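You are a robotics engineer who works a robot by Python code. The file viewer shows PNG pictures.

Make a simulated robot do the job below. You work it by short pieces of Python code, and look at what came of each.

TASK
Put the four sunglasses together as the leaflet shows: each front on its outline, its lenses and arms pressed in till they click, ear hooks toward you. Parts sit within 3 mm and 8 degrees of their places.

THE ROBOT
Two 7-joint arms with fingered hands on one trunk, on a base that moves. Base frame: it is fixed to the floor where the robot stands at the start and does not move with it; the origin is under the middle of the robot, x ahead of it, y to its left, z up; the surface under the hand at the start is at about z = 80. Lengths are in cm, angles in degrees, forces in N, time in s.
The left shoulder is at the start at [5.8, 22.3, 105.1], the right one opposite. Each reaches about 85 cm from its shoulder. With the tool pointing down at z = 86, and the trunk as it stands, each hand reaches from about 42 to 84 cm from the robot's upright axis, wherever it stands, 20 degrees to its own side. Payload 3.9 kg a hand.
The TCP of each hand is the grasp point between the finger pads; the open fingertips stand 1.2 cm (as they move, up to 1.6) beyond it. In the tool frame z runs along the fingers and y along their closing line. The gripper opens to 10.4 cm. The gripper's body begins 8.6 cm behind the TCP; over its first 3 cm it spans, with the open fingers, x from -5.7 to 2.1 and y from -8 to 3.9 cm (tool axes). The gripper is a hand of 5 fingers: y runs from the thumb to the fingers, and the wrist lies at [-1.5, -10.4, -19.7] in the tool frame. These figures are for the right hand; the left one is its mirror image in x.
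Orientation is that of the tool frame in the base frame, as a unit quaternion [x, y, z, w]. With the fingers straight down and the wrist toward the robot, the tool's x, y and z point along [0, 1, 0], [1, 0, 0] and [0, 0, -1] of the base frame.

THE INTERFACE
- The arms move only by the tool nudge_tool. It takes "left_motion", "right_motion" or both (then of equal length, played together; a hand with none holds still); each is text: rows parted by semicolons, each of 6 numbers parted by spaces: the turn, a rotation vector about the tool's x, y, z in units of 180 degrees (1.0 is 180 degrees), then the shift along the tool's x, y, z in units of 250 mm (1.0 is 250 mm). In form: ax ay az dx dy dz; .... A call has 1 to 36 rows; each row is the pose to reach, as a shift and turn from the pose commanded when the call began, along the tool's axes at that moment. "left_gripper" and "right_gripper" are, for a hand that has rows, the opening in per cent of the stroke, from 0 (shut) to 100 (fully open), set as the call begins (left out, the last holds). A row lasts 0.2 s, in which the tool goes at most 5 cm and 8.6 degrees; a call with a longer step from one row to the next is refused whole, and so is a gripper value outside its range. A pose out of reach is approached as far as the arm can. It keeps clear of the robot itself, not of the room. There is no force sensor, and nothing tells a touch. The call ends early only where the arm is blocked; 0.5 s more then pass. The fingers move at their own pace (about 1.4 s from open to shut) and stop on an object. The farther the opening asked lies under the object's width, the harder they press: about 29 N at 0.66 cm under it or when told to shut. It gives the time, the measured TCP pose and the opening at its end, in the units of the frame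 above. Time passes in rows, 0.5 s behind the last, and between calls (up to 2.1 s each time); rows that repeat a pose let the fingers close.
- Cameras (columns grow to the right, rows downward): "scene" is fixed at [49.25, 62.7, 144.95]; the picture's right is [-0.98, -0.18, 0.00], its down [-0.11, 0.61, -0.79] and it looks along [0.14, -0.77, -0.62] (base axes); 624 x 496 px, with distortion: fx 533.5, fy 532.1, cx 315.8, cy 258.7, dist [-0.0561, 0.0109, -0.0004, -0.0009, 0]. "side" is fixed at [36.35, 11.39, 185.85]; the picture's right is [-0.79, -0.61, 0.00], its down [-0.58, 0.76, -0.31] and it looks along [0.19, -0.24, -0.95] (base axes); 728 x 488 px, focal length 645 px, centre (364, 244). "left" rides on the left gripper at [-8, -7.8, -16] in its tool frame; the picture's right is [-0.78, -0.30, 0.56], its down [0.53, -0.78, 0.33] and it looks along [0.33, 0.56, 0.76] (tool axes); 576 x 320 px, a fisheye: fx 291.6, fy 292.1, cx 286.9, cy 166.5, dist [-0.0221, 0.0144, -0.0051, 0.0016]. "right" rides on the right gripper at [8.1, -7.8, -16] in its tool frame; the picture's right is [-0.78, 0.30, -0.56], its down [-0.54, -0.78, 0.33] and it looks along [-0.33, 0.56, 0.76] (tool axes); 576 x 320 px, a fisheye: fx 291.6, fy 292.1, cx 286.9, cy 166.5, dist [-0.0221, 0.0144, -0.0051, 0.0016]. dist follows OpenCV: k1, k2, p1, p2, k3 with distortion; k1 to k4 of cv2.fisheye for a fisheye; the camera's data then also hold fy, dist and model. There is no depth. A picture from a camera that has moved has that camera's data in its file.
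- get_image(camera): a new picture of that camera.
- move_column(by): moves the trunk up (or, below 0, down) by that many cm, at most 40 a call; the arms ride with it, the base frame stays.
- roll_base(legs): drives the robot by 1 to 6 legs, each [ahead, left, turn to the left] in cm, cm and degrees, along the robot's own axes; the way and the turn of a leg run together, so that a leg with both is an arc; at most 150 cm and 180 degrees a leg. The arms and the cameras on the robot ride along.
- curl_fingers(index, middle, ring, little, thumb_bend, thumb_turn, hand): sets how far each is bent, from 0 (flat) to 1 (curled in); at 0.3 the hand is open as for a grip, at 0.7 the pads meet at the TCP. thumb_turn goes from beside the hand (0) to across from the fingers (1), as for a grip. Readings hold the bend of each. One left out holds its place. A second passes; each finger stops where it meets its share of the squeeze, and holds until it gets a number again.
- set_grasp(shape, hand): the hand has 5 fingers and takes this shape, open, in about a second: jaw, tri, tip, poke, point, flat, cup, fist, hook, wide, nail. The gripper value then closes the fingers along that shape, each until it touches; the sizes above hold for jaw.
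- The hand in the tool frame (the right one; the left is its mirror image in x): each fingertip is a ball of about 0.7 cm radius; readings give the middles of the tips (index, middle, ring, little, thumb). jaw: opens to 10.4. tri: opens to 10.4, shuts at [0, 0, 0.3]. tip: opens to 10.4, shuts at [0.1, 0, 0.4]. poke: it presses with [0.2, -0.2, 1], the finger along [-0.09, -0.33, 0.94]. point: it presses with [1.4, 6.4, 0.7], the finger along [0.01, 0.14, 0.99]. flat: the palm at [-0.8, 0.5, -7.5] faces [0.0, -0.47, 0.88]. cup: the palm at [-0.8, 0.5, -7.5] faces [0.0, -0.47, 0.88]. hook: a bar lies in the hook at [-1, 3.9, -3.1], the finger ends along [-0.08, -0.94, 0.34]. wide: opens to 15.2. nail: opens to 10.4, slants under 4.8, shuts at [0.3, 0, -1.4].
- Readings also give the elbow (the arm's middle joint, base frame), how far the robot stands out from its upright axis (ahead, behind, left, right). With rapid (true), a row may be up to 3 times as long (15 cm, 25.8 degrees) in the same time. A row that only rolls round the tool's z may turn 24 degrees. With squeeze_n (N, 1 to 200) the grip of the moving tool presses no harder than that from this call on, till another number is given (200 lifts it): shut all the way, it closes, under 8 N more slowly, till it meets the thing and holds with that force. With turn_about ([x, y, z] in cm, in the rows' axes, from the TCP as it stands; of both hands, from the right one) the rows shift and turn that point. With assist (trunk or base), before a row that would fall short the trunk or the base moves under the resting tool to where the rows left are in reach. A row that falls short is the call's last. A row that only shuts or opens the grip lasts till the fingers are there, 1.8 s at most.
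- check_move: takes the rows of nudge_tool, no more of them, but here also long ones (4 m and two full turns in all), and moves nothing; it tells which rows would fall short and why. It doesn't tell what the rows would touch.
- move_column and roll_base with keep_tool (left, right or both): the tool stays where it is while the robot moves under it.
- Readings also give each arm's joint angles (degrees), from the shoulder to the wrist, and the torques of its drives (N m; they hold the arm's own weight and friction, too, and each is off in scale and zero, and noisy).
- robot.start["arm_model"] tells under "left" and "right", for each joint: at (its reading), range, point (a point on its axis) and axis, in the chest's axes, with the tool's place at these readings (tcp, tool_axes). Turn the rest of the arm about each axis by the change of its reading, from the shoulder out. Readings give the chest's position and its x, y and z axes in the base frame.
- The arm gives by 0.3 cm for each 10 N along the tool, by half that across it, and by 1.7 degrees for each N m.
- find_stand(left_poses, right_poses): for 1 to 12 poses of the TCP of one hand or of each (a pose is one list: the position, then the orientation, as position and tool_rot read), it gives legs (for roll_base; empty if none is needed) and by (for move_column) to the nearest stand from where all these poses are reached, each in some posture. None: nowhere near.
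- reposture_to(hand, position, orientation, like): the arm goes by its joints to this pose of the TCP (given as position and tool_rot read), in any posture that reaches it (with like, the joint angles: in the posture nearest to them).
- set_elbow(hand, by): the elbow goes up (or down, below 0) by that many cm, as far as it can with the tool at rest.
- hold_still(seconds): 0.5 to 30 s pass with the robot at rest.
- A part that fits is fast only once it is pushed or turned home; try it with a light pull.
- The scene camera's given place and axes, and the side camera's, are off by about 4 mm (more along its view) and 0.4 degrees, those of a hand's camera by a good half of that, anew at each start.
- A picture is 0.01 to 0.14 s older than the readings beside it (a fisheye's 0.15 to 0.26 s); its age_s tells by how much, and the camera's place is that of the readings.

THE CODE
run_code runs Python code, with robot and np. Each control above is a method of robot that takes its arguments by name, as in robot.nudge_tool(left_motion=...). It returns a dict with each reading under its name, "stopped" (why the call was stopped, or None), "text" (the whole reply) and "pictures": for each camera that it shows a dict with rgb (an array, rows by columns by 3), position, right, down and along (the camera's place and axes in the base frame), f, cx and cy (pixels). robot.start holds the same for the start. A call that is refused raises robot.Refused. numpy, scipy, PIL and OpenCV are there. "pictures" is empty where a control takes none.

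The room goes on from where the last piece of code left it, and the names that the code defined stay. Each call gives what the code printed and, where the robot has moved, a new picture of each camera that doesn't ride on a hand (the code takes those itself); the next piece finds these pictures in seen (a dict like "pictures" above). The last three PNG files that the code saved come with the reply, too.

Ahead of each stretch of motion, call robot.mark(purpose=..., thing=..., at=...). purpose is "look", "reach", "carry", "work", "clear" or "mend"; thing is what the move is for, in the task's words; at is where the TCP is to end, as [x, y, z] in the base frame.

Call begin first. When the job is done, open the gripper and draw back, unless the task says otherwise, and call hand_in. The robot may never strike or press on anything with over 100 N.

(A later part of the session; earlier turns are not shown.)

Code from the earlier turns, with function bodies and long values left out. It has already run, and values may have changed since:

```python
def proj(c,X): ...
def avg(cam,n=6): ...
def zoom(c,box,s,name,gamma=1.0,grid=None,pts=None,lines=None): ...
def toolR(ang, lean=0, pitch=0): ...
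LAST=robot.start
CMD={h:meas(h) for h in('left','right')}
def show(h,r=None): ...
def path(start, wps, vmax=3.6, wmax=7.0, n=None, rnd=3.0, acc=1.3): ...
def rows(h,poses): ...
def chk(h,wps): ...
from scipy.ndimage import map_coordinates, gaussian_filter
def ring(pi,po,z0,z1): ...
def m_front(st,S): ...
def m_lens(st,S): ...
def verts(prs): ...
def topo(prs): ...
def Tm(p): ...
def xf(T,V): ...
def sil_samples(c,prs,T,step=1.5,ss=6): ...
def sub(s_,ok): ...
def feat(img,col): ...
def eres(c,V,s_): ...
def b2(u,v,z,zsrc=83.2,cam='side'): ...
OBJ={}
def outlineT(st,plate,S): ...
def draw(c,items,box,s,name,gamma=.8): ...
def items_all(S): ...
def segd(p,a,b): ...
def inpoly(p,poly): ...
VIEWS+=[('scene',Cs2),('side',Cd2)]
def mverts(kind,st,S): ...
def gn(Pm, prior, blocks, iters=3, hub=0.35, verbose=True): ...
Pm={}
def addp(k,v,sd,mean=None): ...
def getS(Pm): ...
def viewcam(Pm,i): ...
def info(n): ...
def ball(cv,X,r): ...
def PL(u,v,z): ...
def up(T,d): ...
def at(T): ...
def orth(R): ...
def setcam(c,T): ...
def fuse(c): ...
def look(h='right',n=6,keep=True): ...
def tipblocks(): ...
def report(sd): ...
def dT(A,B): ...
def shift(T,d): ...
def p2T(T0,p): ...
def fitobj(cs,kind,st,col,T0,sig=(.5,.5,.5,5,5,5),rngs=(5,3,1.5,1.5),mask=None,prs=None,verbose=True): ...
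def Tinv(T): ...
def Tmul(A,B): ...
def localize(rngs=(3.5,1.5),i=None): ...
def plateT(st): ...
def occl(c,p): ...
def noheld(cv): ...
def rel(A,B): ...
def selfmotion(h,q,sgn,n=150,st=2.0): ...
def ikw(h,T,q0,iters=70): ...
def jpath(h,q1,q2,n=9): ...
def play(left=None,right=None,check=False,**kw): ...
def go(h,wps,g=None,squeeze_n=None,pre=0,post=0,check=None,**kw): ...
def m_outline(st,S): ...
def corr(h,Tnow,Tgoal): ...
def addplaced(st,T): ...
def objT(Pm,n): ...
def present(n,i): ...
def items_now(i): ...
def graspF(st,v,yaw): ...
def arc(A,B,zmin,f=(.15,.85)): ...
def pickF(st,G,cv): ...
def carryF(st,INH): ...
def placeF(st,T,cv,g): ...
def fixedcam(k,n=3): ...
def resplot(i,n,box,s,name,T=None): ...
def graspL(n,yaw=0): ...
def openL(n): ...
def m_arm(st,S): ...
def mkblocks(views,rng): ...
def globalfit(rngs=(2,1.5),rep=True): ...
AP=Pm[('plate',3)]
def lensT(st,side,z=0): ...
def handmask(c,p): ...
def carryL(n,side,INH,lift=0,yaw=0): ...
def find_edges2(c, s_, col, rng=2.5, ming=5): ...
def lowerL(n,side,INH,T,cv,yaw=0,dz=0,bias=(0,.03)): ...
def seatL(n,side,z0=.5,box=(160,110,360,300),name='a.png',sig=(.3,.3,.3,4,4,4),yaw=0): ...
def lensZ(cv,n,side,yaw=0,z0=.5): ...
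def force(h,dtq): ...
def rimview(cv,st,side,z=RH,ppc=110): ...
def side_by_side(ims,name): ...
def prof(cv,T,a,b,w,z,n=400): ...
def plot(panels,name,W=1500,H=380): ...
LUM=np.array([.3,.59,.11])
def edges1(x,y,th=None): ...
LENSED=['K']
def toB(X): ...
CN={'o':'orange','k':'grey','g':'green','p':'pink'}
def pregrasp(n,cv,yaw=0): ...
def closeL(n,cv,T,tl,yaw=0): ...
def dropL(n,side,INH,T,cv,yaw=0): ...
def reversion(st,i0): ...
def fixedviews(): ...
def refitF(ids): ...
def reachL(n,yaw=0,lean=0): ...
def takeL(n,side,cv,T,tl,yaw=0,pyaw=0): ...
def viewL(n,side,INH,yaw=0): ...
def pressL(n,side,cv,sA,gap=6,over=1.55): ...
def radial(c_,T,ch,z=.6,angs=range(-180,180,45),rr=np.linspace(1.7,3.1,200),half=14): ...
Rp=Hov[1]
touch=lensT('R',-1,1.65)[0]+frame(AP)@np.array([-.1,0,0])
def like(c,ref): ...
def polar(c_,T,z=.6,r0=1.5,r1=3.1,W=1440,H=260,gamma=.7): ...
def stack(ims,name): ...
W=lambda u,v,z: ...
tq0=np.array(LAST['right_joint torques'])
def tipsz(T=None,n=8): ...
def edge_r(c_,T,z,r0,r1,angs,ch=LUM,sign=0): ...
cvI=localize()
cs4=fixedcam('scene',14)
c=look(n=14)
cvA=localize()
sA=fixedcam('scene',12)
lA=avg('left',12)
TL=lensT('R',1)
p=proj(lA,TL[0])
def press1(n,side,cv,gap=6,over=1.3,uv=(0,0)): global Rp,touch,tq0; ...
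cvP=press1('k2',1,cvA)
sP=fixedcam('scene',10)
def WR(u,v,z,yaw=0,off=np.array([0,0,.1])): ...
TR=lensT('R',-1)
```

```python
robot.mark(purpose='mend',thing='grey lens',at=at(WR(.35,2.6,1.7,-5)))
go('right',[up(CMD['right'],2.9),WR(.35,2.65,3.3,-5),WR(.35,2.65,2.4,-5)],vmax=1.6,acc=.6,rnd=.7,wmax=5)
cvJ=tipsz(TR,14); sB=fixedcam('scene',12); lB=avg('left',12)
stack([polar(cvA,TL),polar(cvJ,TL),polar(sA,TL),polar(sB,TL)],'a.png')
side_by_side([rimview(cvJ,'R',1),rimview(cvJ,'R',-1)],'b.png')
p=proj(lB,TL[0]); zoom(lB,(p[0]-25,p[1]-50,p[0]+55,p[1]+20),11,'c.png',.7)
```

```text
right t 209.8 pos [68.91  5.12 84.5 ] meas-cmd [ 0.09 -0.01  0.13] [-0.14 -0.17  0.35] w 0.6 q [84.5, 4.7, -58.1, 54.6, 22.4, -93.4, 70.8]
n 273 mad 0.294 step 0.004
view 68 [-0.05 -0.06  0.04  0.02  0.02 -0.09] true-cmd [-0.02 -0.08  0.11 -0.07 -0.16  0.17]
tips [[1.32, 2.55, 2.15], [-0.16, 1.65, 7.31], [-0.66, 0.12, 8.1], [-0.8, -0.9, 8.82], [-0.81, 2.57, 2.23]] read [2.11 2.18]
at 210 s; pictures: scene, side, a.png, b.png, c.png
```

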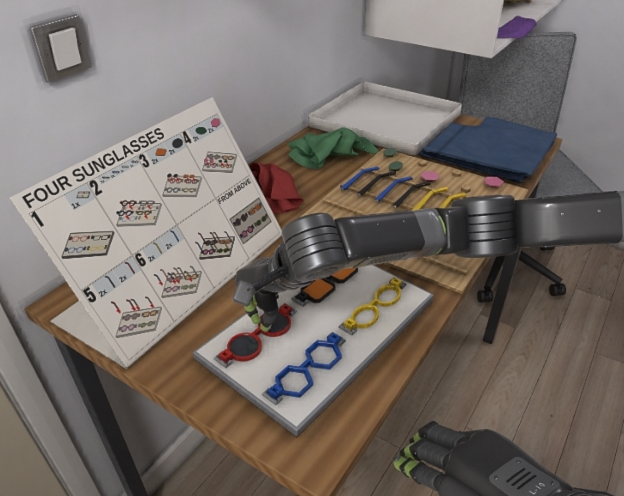

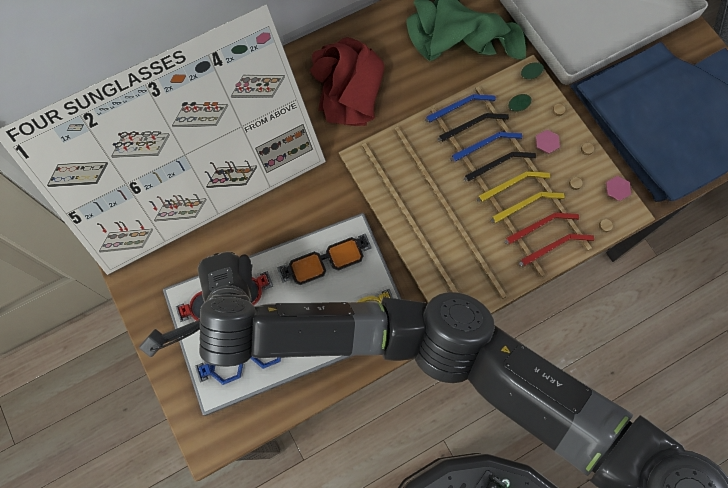

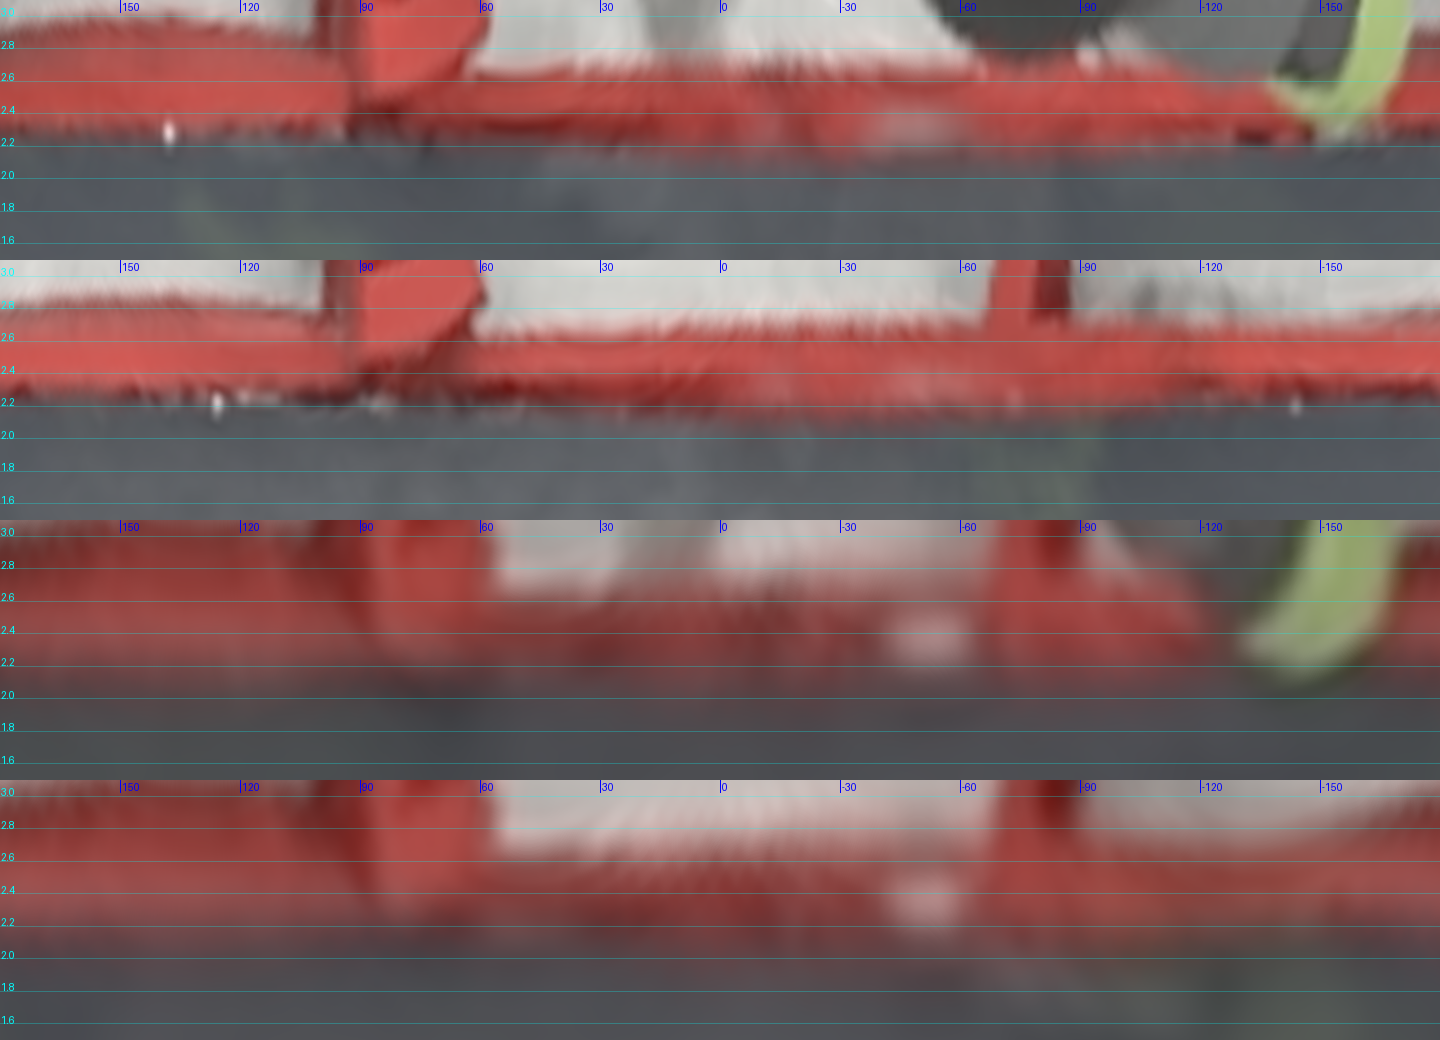

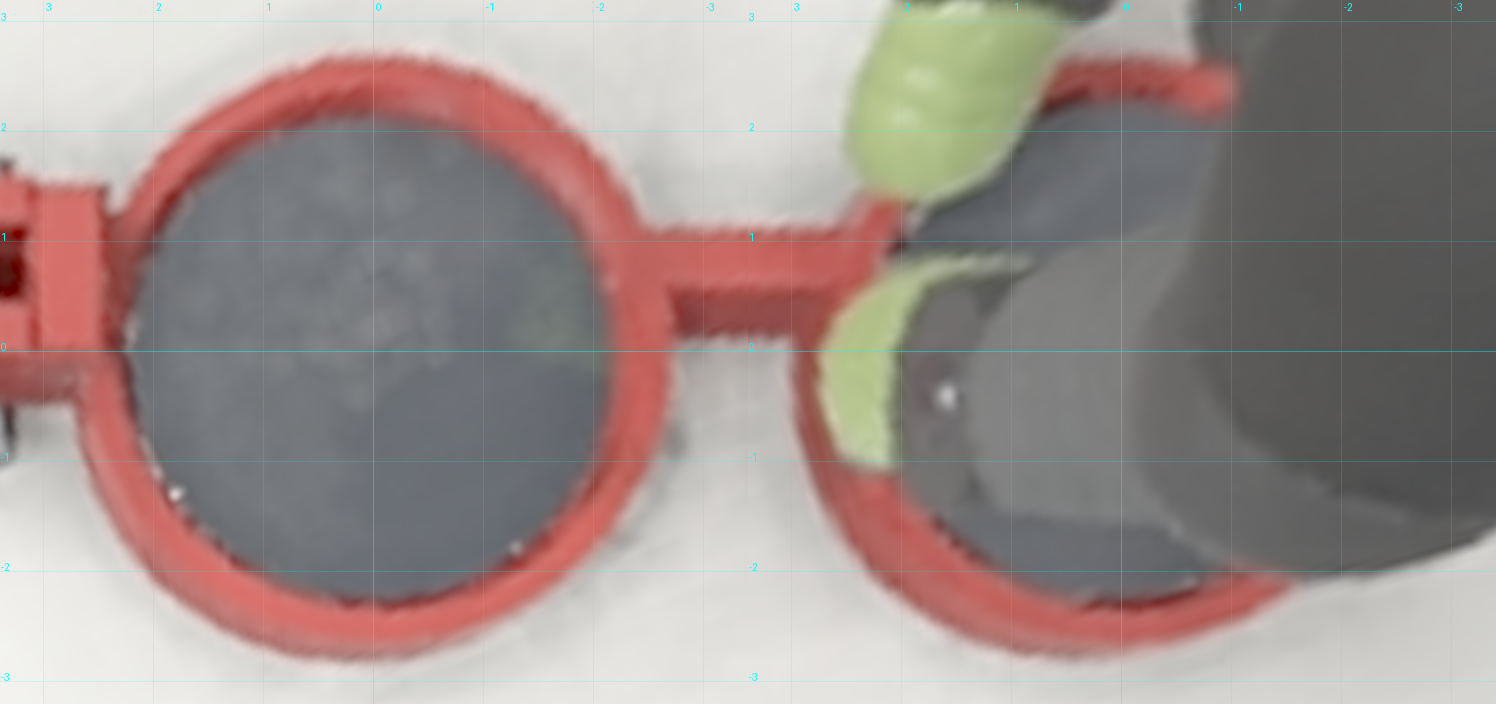

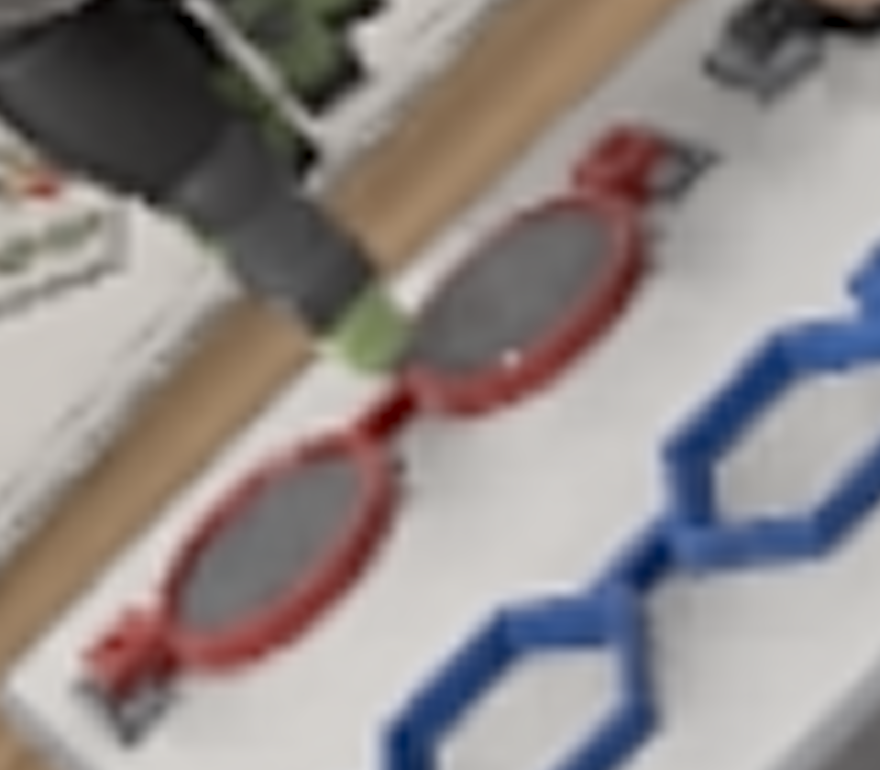

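```python
tq0=np.array(LAST['right_joint torques'])
p=path(CMD['right'],[WR(.35,2.65,1.3,-5)],vmax=.45,acc=.3)
p+=path(p[-1],[WR(.25,1.7,1.0,-5)],vmax=.25,acc=.2)
play(right=p); show('right'); print('force',force('right',np.array(LAST['right_joint torques'])-tq0)@TR[1])
cvK=tipsz(TR,12); sC=fixedcam('scene',12); lC=avg('left',12)
side_by_side([rimview(cvK,'R',-1),rimview(sC,'R',-1)],'b.png')
p=proj(lB,TL[0]); side_by_side([zoom(c_,(p[0]-20,p[1]-50,p[0]+50,p[1]+18),10,None,.7) for c_ in(lB,lC)],'c.png')
stack([polar(cvJ,TR),polar(cvK,TR)],'a.png')
```

```text
right t 212.2 pos [68.46  4.83 83.7 ] meas-cmd [0.21 0.47 0.73] [ 0.43 -0.78  0.2 ] w 0.55 q [83.5, 6.7, -59.5, 57.5, 23.6, -93.0, 72.6]
force [ 0.8327082   8.98257185 10.8       ]
n 263 mad 0.338 step 0.004
view 69 [-0.01 -0.07 -0.14  0.02  0.01  0.04] true-cmd [ 0.18  0.4   0.57  0.42 -0.75  0.29]
tips [[1.32, 2.2, 1.24], [-0.35, 1.15, 6.36], [-0.85, -0.39, 7.13], [-0.98, -1.42, 7.84], [-0.73, 2.43, 1.37]] read [1.38 1.51]
at 212 s; pictures: scene, side, b.png, c.png, a.png
```

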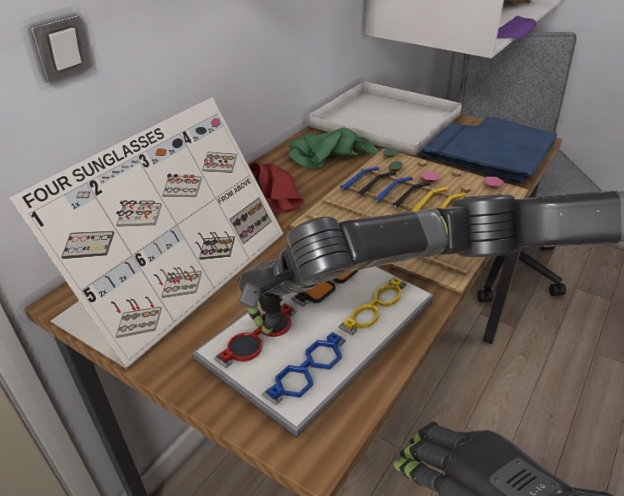

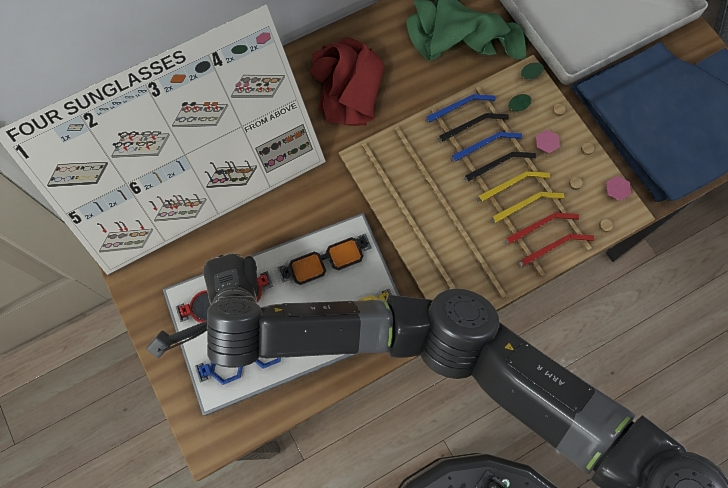

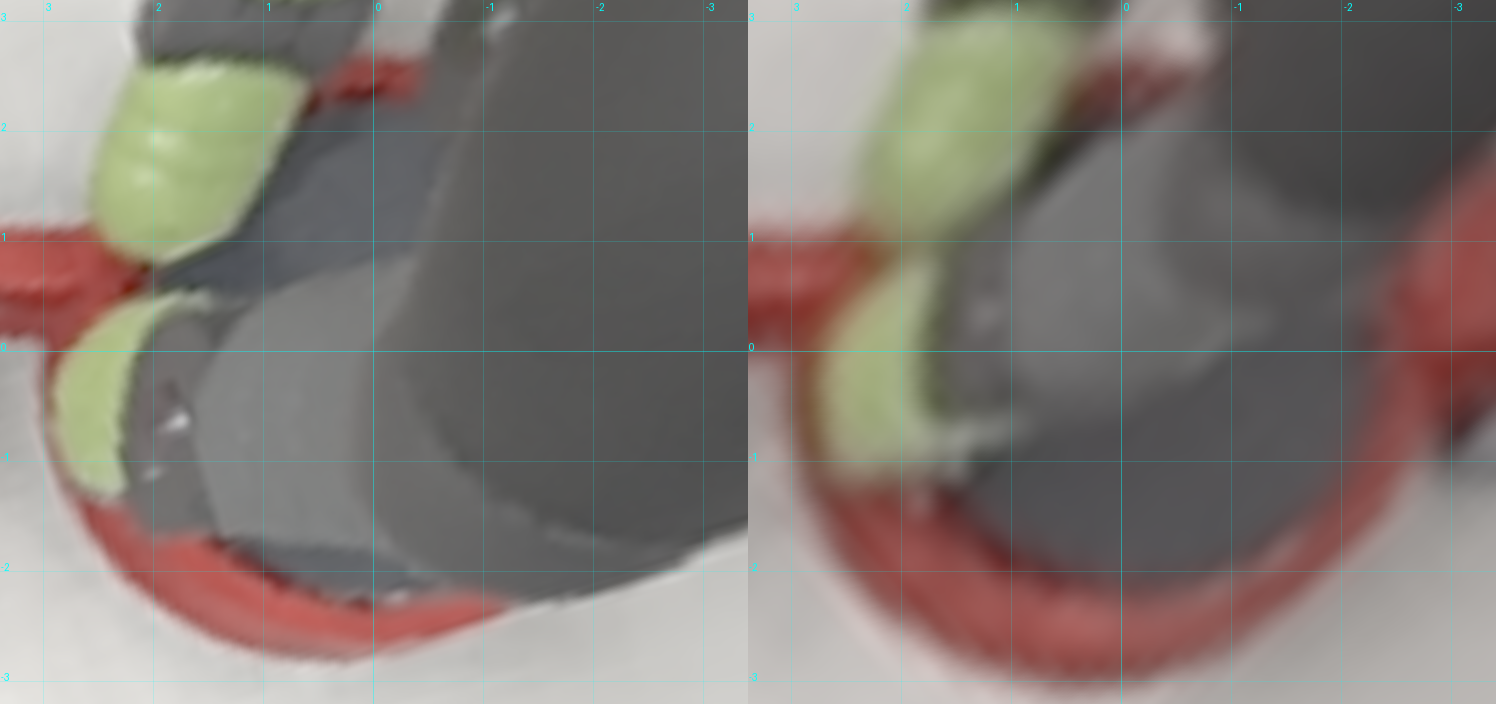

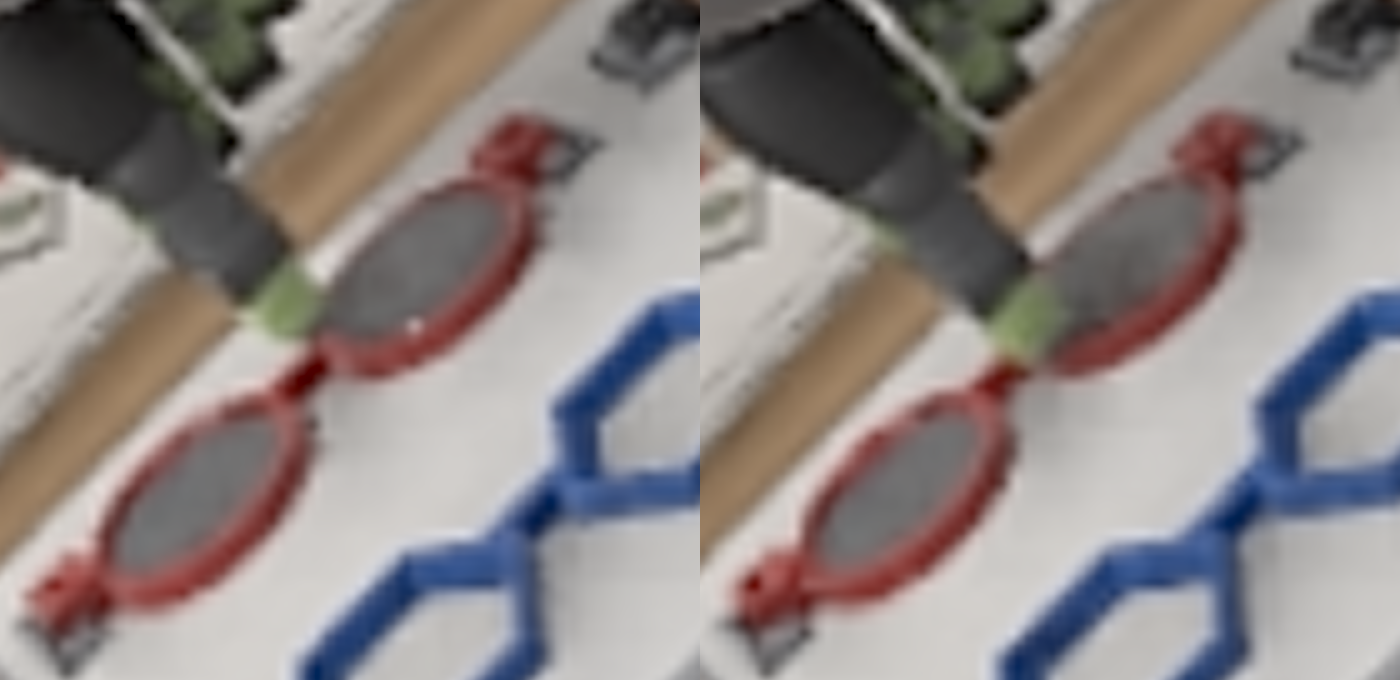

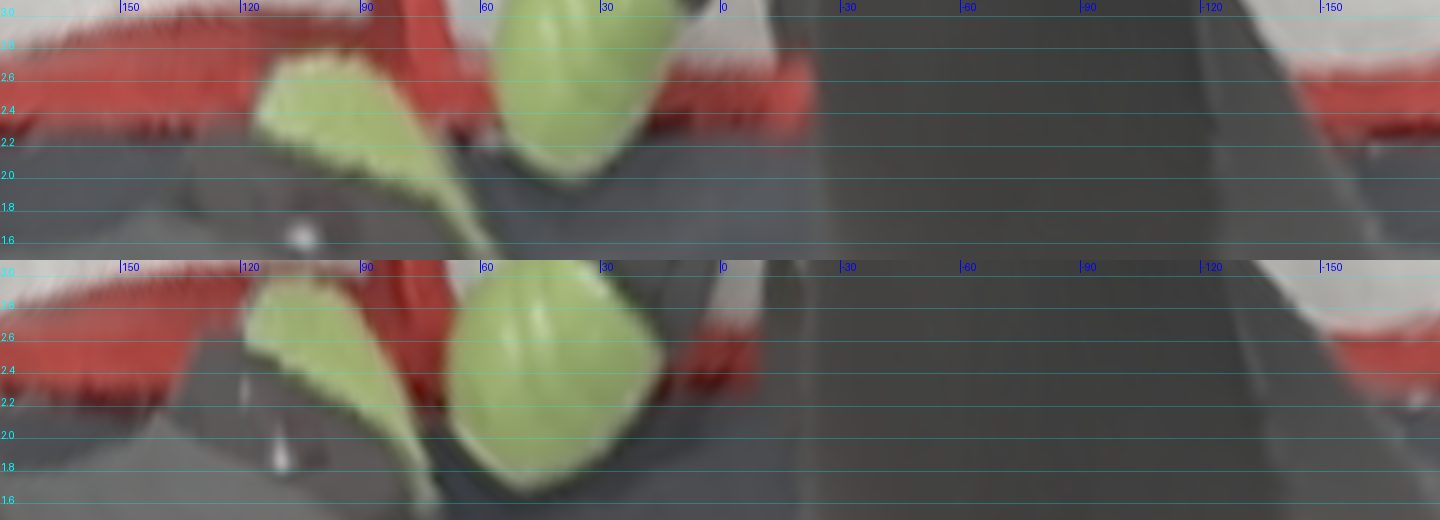

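```python
def outline(c_,T,z,r0,r1,ch=LUM,step=1.):
    angs=np.arange(-180,180,step); rr=np.linspace(r0,r1,90); img=np.asarray(c_['rgb'],np.float32)@ch
    t=np.radians(angs); X=np.stack([rr[None]*np.cos(t)[:,None],rr[None]*np.sin(t)[:,None],np.full((len(t),len(rr)),z)],-1)
    uv=proj(c_,xf(T,X)); y=map_coordinates(img,[uv[...,1],uv[...,0]],order=1)
    a0=y[:,:14].mean(1); a1=y[:,-14:].mean(1); r=r0+(r1-r0)*np.mean((y-a1[:,None])/(a0-a1)[:,None],1)
    ok=(abs(a0-a1)>35)&(y[:,-14:].std(1)<6)&(y[:,:14].std(1)<6)
    return angs,r,ok
def harm(angs,r,ok,Ns=(6,8,10,12,14,16,18,20,24,28,32,36,40,48)):
    t=np.radians(angs); out=[]
    base=np.c_[np.ones(len(t)),np.cos(t),np.sin(t),np.cos(2*t),np.sin(2*t),np.cos(3*t),np.sin(3*t)]
    for _ in range(4):
        b=np.linalg.lstsq(base[ok],r[ok],rcond=None)[0]; e=r-base@b; ok=ok&(abs(e)<max(.04,3*np.std(e[ok])))
    for N in Ns:
        A=np.c_[base,np.cos(N*t),np.sin(N*t)]; x=np.linalg.lstsq(A[ok],r[ok],rcond=None)[0]
        out.append('%d:%.0f@%.1f'%(N,1e3*np.hypot(*x[-2:]),np.degrees(np.arctan2(x[-1],x[-2]))/N))
    print(ok.sum(),'rms',round(np.std(e[ok]),3),np.round(b[:5],3),' '.join(out))
for i,n in[(44,'k1'),(47,'k1'),(59,'k2'),(62,'k2'),(44,'k2'),(47,'k2'),(38,'k2'),(39,'k2')]:
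    print(i,n,end=' ')
    try: harm(*outline(viewcam(Pm,i),objT(Pm,n),-.05,1.95,2.55,np.array([1.,0,0])))
    except Exception as e: print(e)
for i,sd_ in[(55,1),(58,1),(58,-1),(68,1),(52,1),(56,1),(57,1),(51,1)]:
    print(i,'rim',sd_,end=' ')
    a,r,ok=outline(viewcam(Pm,i),lensT('R',sd_),.5,2.5,3.1,np.array([0,.5,.5])); 
    try: harm(a,r,ok)
    except Exception as e: print(e)
```

```text
44 k1 316 rms 0.016 [ 2.271e+00 -1.000e-03 -1.000e-02  2.300e-02 -3.000e-03] 6:10@20.8 8:4@-15.2 10:8@-2.2 12:3@3.4 14:7@1.9 16:1@-1.6 18:2@6.6 20:1@-7.3 24:1@6.0 28:1@4.9 32:3@-0.7 36:1@2.3 40:0@3.4 48:1@1.3
47 k1 244 rms 0.018 [ 2.261  0.017 -0.012  0.014 -0.02 ] 6:4@19.9 8:12@-21.2 10:6@-2.7 12:3@7.4 14:3@1.4 16:9@3.3 18:1@-9.7 20:3@-3.6 24:6@-4.1 28:5@4.7 32:4@0.2 36:2@-3.8 40:1@-1.2 48:1@-3.0
59 k2 297 rms 0.017 [ 2.253 -0.003 -0.006  0.027 -0.004] 6:3@22.6 8:7@21.6 10:2@0.1 12:1@-8.6 14:2@3.5 16:8@10.2 18:2@5.0 20:4@7.1 24:4@-5.0 28:4@4.1 32:1@-1.0 36:1@-5.0 40:2@-0.2 48:1@-1.5
62 k2 217 rms 0.019 [ 2.248e+00  1.000e-02  1.000e-03  9.000e-03 -2.700e-02] 6:10@-11.0 8:4@15.2 10:9@-15.6 12:2@-11.3 14:1@-10.6 16:2@6.4 18:6@-9.6 20:2@-1.1 24:4@3.0 28:3@5.3 32:4@-1.7 36:2@2.1 40:2@-4.2 48:3@0.1
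44 k2 24 rms 0.004 [  540.461   425.244 -1354.227  -265.639  -958.799] 6:3057892@-17.9 8:260350@-17.9 10:42164@-17.9 12:9979@12.1 14:3050@7.8 16:1123@4.6 18:478@2.1 20:228@0.1 24:68@-2.8 28:27@-5.0 32:13@4.7 36:8@2.3 40:6@0.4 48:4@-2.1
47 k2 numpy/_core/_methods.py:222: RuntimeWarning: Degrees of freedom <= 0 for slice
  ret = _var(a, axis=axis, dtype=dtype, out=out, ddof=ddof,
numpy/_core/_methods.py:180: RuntimeWarning: invalid value encountered in divide
  arrmean = um.true_divide(arrmean, div, out=arrmean,
numpy/_core/_methods.py:214: RuntimeWarning: invalid value encountered in scalar divide
  ret = ret.dtype.type(ret / rcount)
0 rms nan [0. 0. 0. 0. 0.] 6:0@0.0 8:0@0.0 10:0@0.0 12:0@0.0 14:0@0.0 16:0@0.0 18:0@0.0 20:0@0.0 24:0@0.0 28:0@0.0 32:0@0.0 36:0@0.0 40:0@0.0 48:0@0.0
38 k2 code87:6: RuntimeWarning: invalid value encountered in divide
  a0=y[:,:14].mean(1); a1=y[:,-14:].mean(1); r=r0+(r1-r0)*np.mean((y-a1[:,None])/(a0-a1)[:,None],1)
88 rms 0.015 [  92.017 -130.118  -47.079   46.234   38.457] 6:232@23.7 8:40@-21.6 10:17@-13.0 12:13@-7.4 14:14@-4.4 16:11@-2.0 18:4@5.4 20:10@8.3 24:9@6.1 28:2@-2.3 32:5@-1.7 36:5@-0.7 40:1@2.9 48:1@1.3
39 k2 67 rms 0.006 [ 193.704 -273.992  -96.888   93.848   75.919] 6:1412@-14.6 8:164@-7.0 10:40@-2.5 12:16@0.6 14:9@2.8 16:7@4.5 18:6@6.0 20:3@7.3 24:3@3.4 28:3@-5.3 32:3@-1.0 36:2@0.0 40:1@2.5 48:0@-1.7
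55 rim 1 242 rms 0.01 [ 2.792 -0.055 -0.055  0.038  0.015] 6:2@19.8 8:3@-15.1 10:4@-15.1 12:3@-0.4 14:1@-0.6 16:4@7.2 18:2@1.5 20:3@-5.9 24:3@2.3 28:1@5.5 32:3@-0.1 36:2@0.2 40:1@-1.5 48:1@1.0
58 rim 1 248 rms 0.014 [ 2.798 -0.047 -0.087  0.017  0.021] 6:5@7.4 8:1@6.8 10:6@-16.2 12:2@-5.6 14:2@10.8 16:0@-7.2 18:5@3.3 20:0@8.2 24:1@7.0 28:1@2.6 32:2@0.2 36:2@2.0 40:1@-2.2 48:2@-2.9
58 rim -1 294 rms 0.012 [ 2.766 -0.038 -0.018  0.024 -0.028] 6:3@7.9 8:3@7.1 10:4@-14.7 12:2@-6.3 14:3@6.5 16:1@-0.1 18:4@-7.7 20:1@-1.7 24:3@2.6 28:2@5.5 32:3@-1.1 36:1@-2.5 40:1@0.5 48:1@1.7
68 rim 1 281 rms 0.013 [ 2.772 -0.023 -0.016  0.007 -0.048] 6:5@-3.7 8:3@7.6 10:3@1.5 12:6@12.6 14:2@7.8 16:3@2.1 18:3@-5.9 20:3@6.1 24:3@-7.2 28:3@5.1 32:3@-0.5 36:3@-2.4 40:1@3.7 48:1@2.2
52 rim 1 259 rms 0.013 [ 2.776 -0.054 -0.037  0.052  0.01 ] 6:3@-29.2 8:2@2.7 10:3@-15.3 12:3@8.3 14:1@11.4 16:0@-6.4 18:2@6.4 20:2@-2.2 24:2@5.9 28:1@-1.6 32:2@0.4 36:2@-1.2 40:1@0.7 48:1@-1.6
56 rim 1 243 rms 0.011 [ 2.814 -0.069 -0.075  0.046  0.032] 6:3@-8.5 8:2@-21.3 10:5@14.7 12:2@-3.8 14:3@-5.6 16:2@7.3 18:3@2.2 20:3@-2.2 24:3@4.7 28:1@-0.1 32:1@0.7 36:2@0.8 40:1@2.2 48:2@-2.1
57 rim 1 237 rms 0.011 [ 2.813 -0.073 -0.078  0.051  0.033] 6:4@-16.7 8:3@13.8 10:4@12.9 12:3@-8.6 14:3@-4.8 16:4@4.0 18:4@2.6 20:1@-6.0 24:3@3.3 28:1@-6.0 32:3@0.7 36:2@1.8 40:1@1.3 48:1@-0.7
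51 rim 1 243 rms 0.012 [ 2.807 -0.046 -0.055  0.062  0.01 ] 6:5@26.7 8:2@6.4 10:6@-9.5 12:2@-13.8 14:1@-8.7 16:4@4.3 18:2@4.7 20:5@-2.5 24:2@0.5 28:1@-4.0 32:2@-1.3 36:2@-0.2 40:3@4.0 48:1@-2.0
at 212 s; pictures: none, as the robot has not moved
```

```python
robot.mark(purpose='mend',thing='grey lens',at=at(WR(0,-3.4,3.6,10)))
p=path(CMD['right'],[WR(.33,2.4,1.55,-5)],vmax=.5,acc=.4)
p+=path(p[-1],[WR(.33,2.4,3.2,-5),WR(0,-3.4,3.6,10)],vmax=1.6,acc=.6,rnd=.6,wmax=5)
play(right=p); show('right')
cvL=tipsz(TR,16); sD=fixedcam('scene',14); lD=avg('left',14)
side_by_side([rimview(cvL,'R',-1),rimview(sD,'R',-1)],'b.png')
p=proj(lB,TL[0]); side_by_side([zoom(c_,(p[0]-20,p[1]-50,p[0]+50,p[1]+18),10,None,.7) for c_ in(lB,lD)],'c.png')
stack([polar(cvI,TR),polar(cvL,TR),polar(cvL,TL),polar(cs4,TR),polar(sD,TR)],'a.png')
print((cvL['position']-TR[0])@TR[1])
```

```text
right t 215.1 pos [ 6.551e+01 -5.000e-02  8.561e+01] meas-cmd [ 0.08 -0.15  0.04] [ 0.04 -0.11  0.07] w 0.67 q [79.8, 20.5, -56.0, 77.4, 30.1, -92.6, 59.6]
n 1187 mad 0.266 step 0.003
view 70 [-0.01  0.03 -0.02 -0.06  0.07 -0.26] true-cmd [-0.04 -0.07 -0.08 -0.07 -0.06 -0.1 ]
tips [[0.98, -3.25, 3.27], [-0.28, -4.5, 8.33], [-0.37, -6.1, 9.12], [-0.24, -7.12, 9.85], [-1.07, -3.65, 3.29]] read [3.29 3.31]
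[-9.16176869  2.84957631 19.33414523]
at 215 s; pictures: scene, side, b.png, c.png, a.png
```

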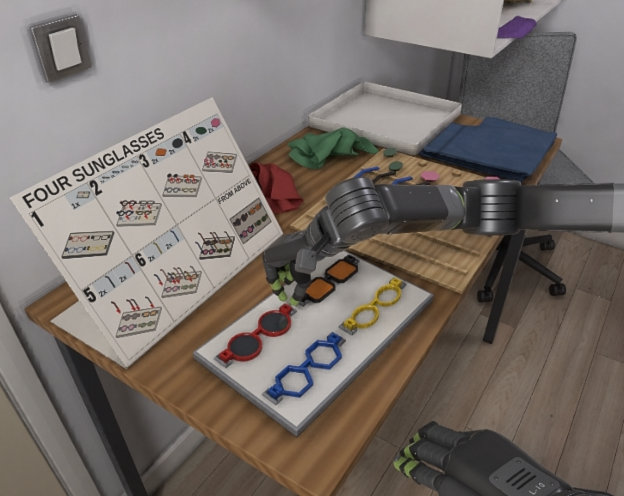

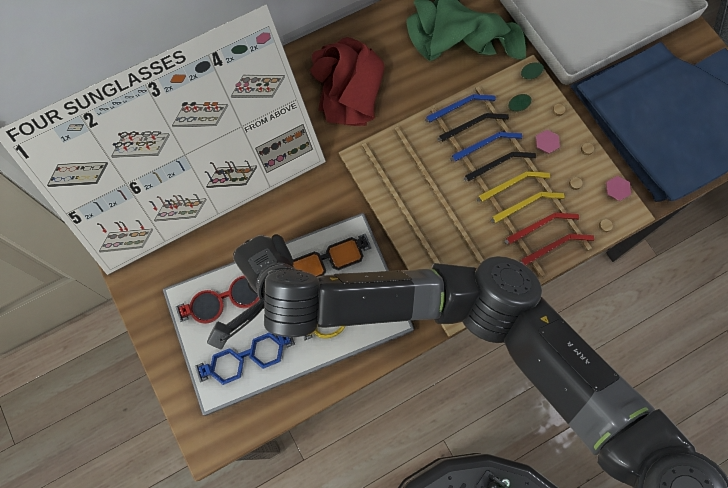

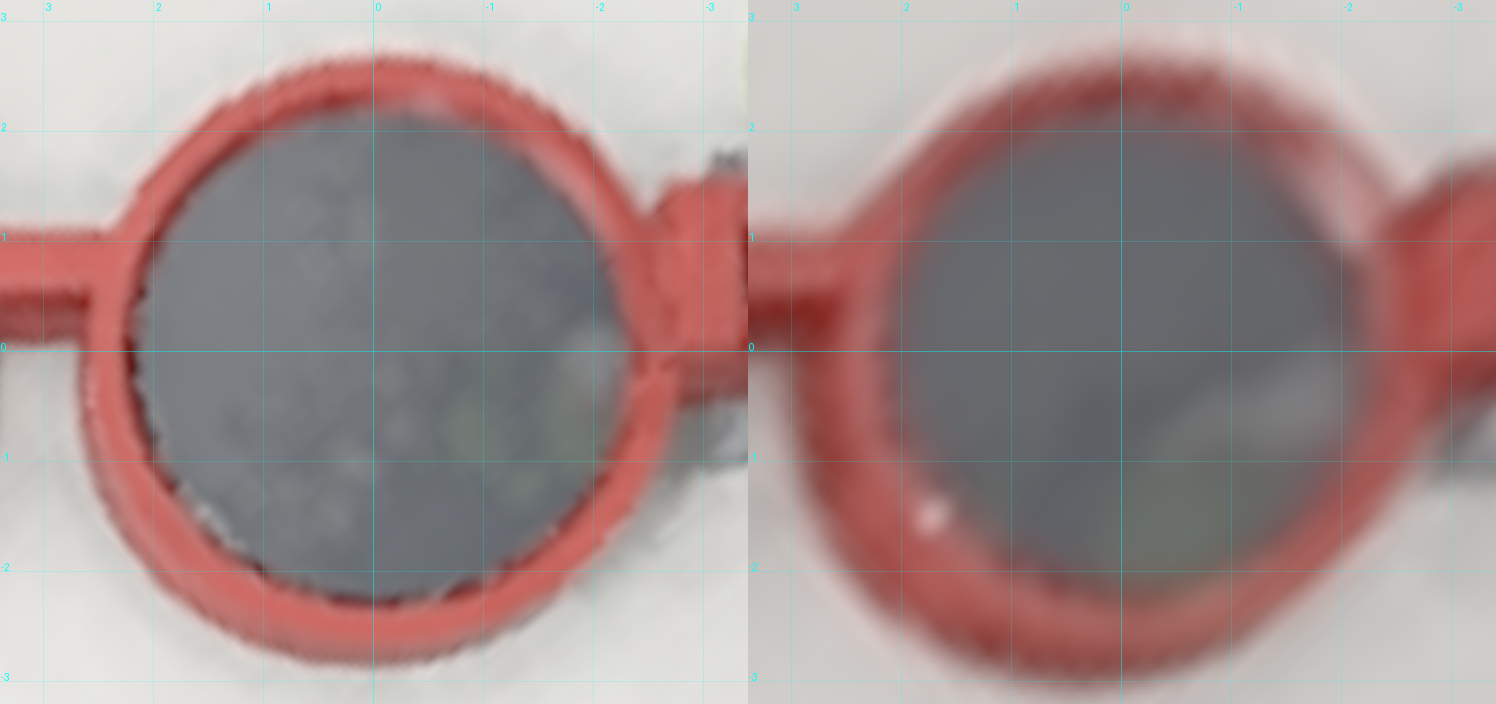

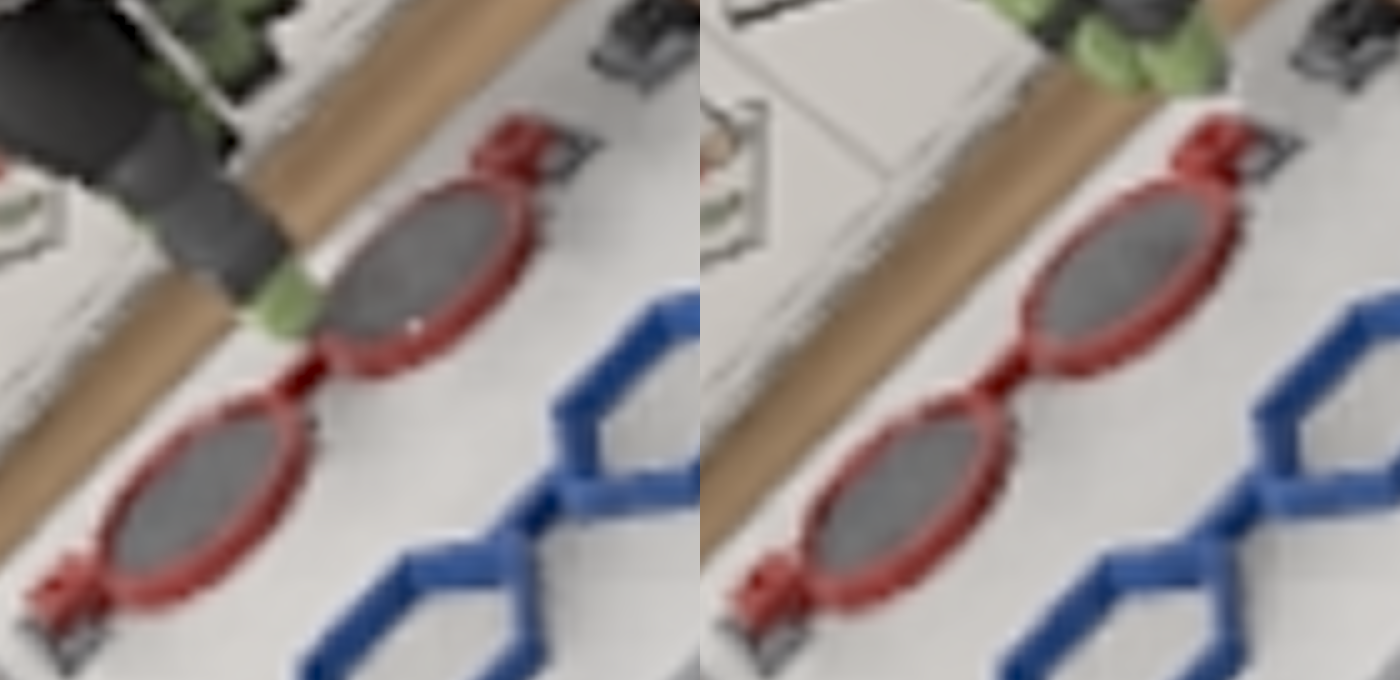

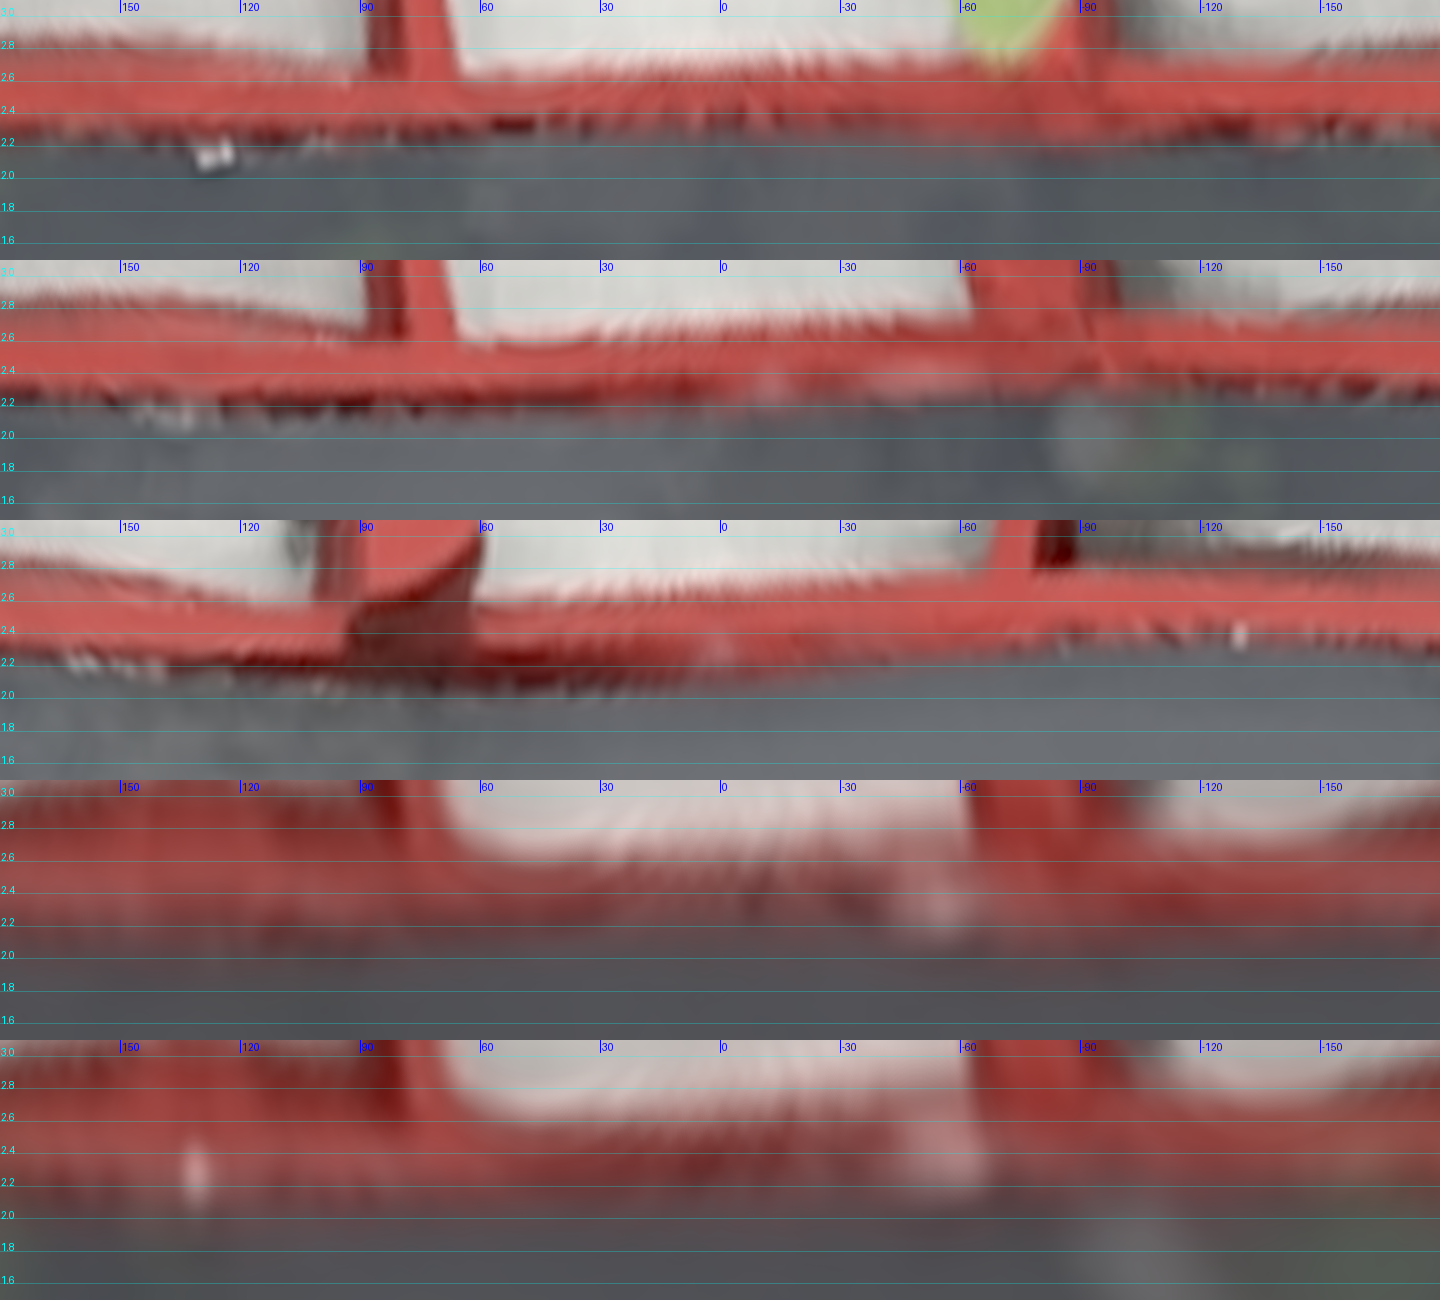

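```python
TR=(xf(lensT('R',-1),np.array([0,-.07,0])),lensT('R',-1)[1])
robot.mark(purpose='work',thing='grey lens',at=at(WR(0,0,1.5,10)))
p=path(CMD['right'],[WR(0,-.1,3.2,10),WR(0,-.05,1.7,10)],vmax=1.5,acc=.5,rnd=.8)
p+=path(p[-1],[WR(0,.2,.3,10)],vmax=.4,acc=.3)
tq0=np.array(LAST['right_joint torques'])
play(right=p); show('right'); print('force',force('right',np.array(LAST['right_joint torques'])-tq0)@TR[1])
cvM=tipsz(TR,12); sE=fixedcam('scene',12); lE=avg('left',12)
stack([polar(cvL,TR),polar(cvM,TR),polar(cvP,TL)],'a.png')
```

```text
right t 218.0 pos [67.21  3.19 83.57] meas-cmd [-0.02  0.05  1.3 ] [ 0.17 -0.3   0.07] w 0.49 q [80.5, 14.9, -58.7, 68.7, 28.6, -87.8, 60.7]
force [-2.12922871 -4.05418119 17.7       ]
n 722 mad 0.289 step 0.002
view 71 [-0.03 -0.02 -0.15 -0.01  0.    0.03] true-cmd [-0.11 -0.02  1.14  0.13 -0.4   0.24]
tips [[0.89, 0.38, 1.19], [-0.37, -0.92, 6.24], [-0.46, -2.53, 7.03], [-0.32, -3.55, 7.74], [-0.98, -0.24, 1.21]] read [1.34 1.36]
at 218 s; pictures: scene, side, a.png
```

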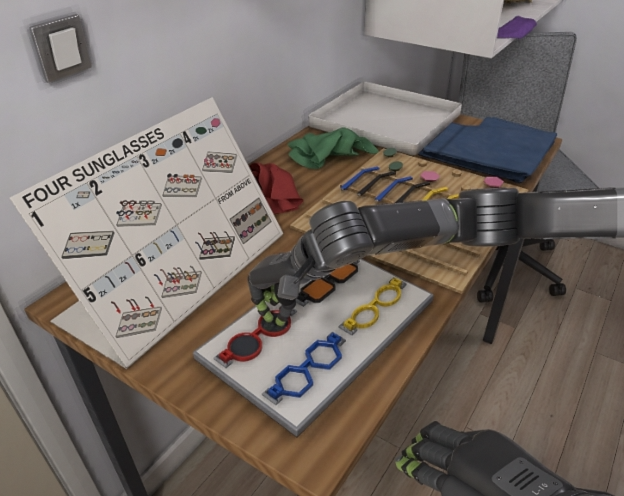

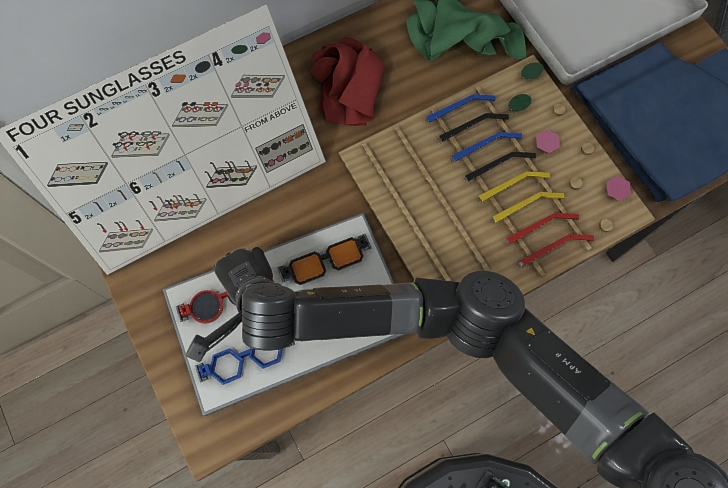

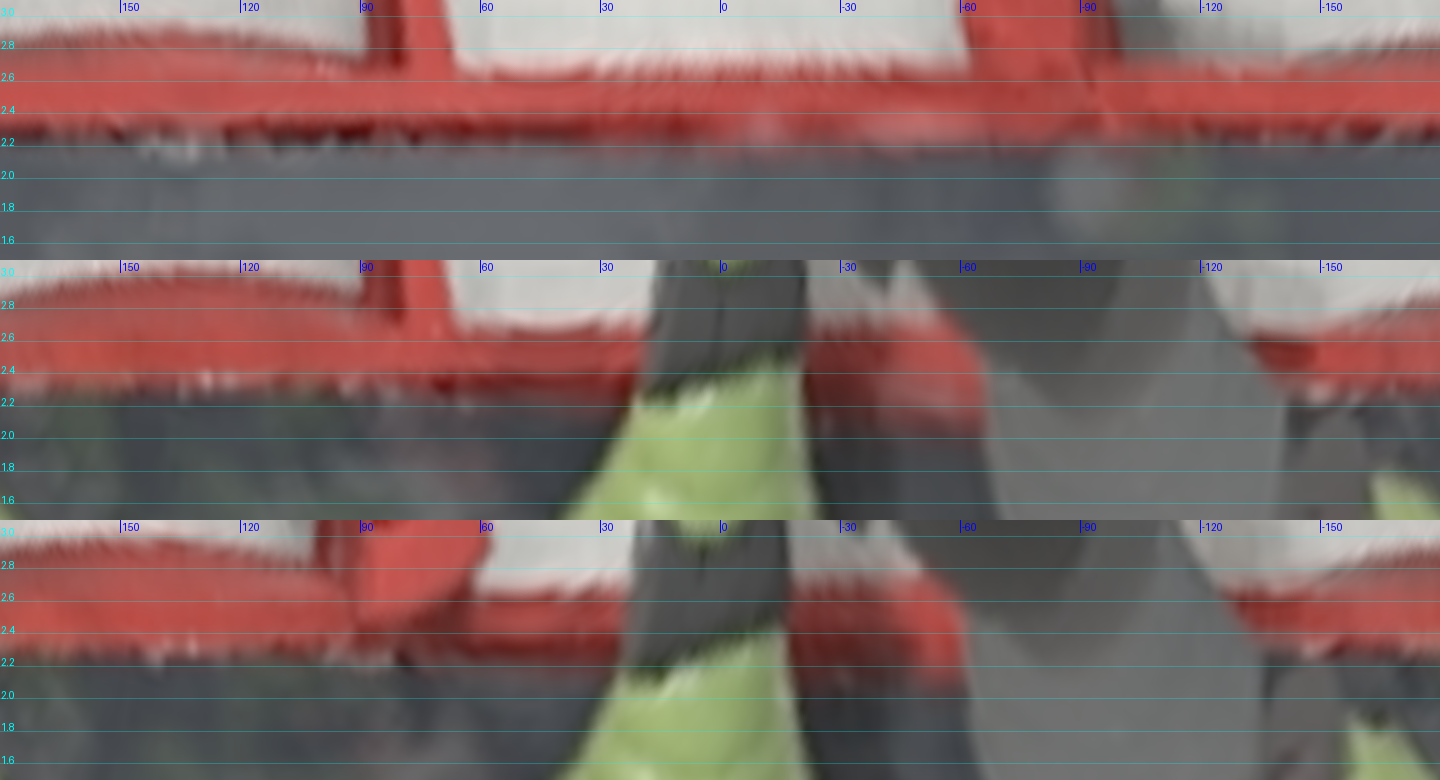

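```python
robot.mark(purpose='clear',thing='grey lens',at=at(WR(0,-1.5,5.2,10)))
go('right',[WR(0,0,2.8,10),WR(0,-1.5,5.2,10)],vmax=1.6,acc=.7,rnd=.8)
reversion('R',len(VIEWS))
cvN=tipsz(TR,14); sF=fixedcam('scene',14); lF=avg('left',14)
refitF([len(VIEWS)-1])
TR=lensT('R',-1); TL=lensT('R',1); cvN=viewcam(Pm,len(VIEWS)-1)
p=proj(lB,TL[0]); side_by_side([zoom(c_,(p[0]-20,p[1]-50,p[0]+50,p[1]+18),10,None,.7) for c_ in(lD,lF)],'c.png')
stack([polar(cvN,TR),polar(cvN,TL),polar(sD,TR),polar(sF,TR),polar(sF,TL)],'a.png')
```

```text
right t 219.7 pos [66.49  1.52 87.16] meas-cmd [ 0.13 -0.15 -0.01] [ 0.04 -0.11  0.16] w 0.65 q [82.7, 17.5, -56.4, 73.1, 30.5, -92.8, 59.0]
n 1038 mad 0.271 step 0.002
view 72 [ 0.01  0.08 -0.06 -0.06  0.01  0.02] true-cmd [ 0.05 -0.13 -0.1  -0.04 -0.12  0.18]
tips [[1.08, -1.34, 4.85], [-0.17, -2.61, 9.91], [-0.25, -4.21, 10.7], [-0.12, -5.23, 11.42], [-1.04, -1.77, 4.93]] read [4.9  4.99]
fronts {'R': [-0.0, -0.04, -0.22], 'K': [-0.09, 0.03, -0.47], 'B': [0.03, -0.09, 0.04], 'Y': [-0.02, -0.01, -0.02]}
at 220 s; pictures: scene, side, c.png, a.png
```

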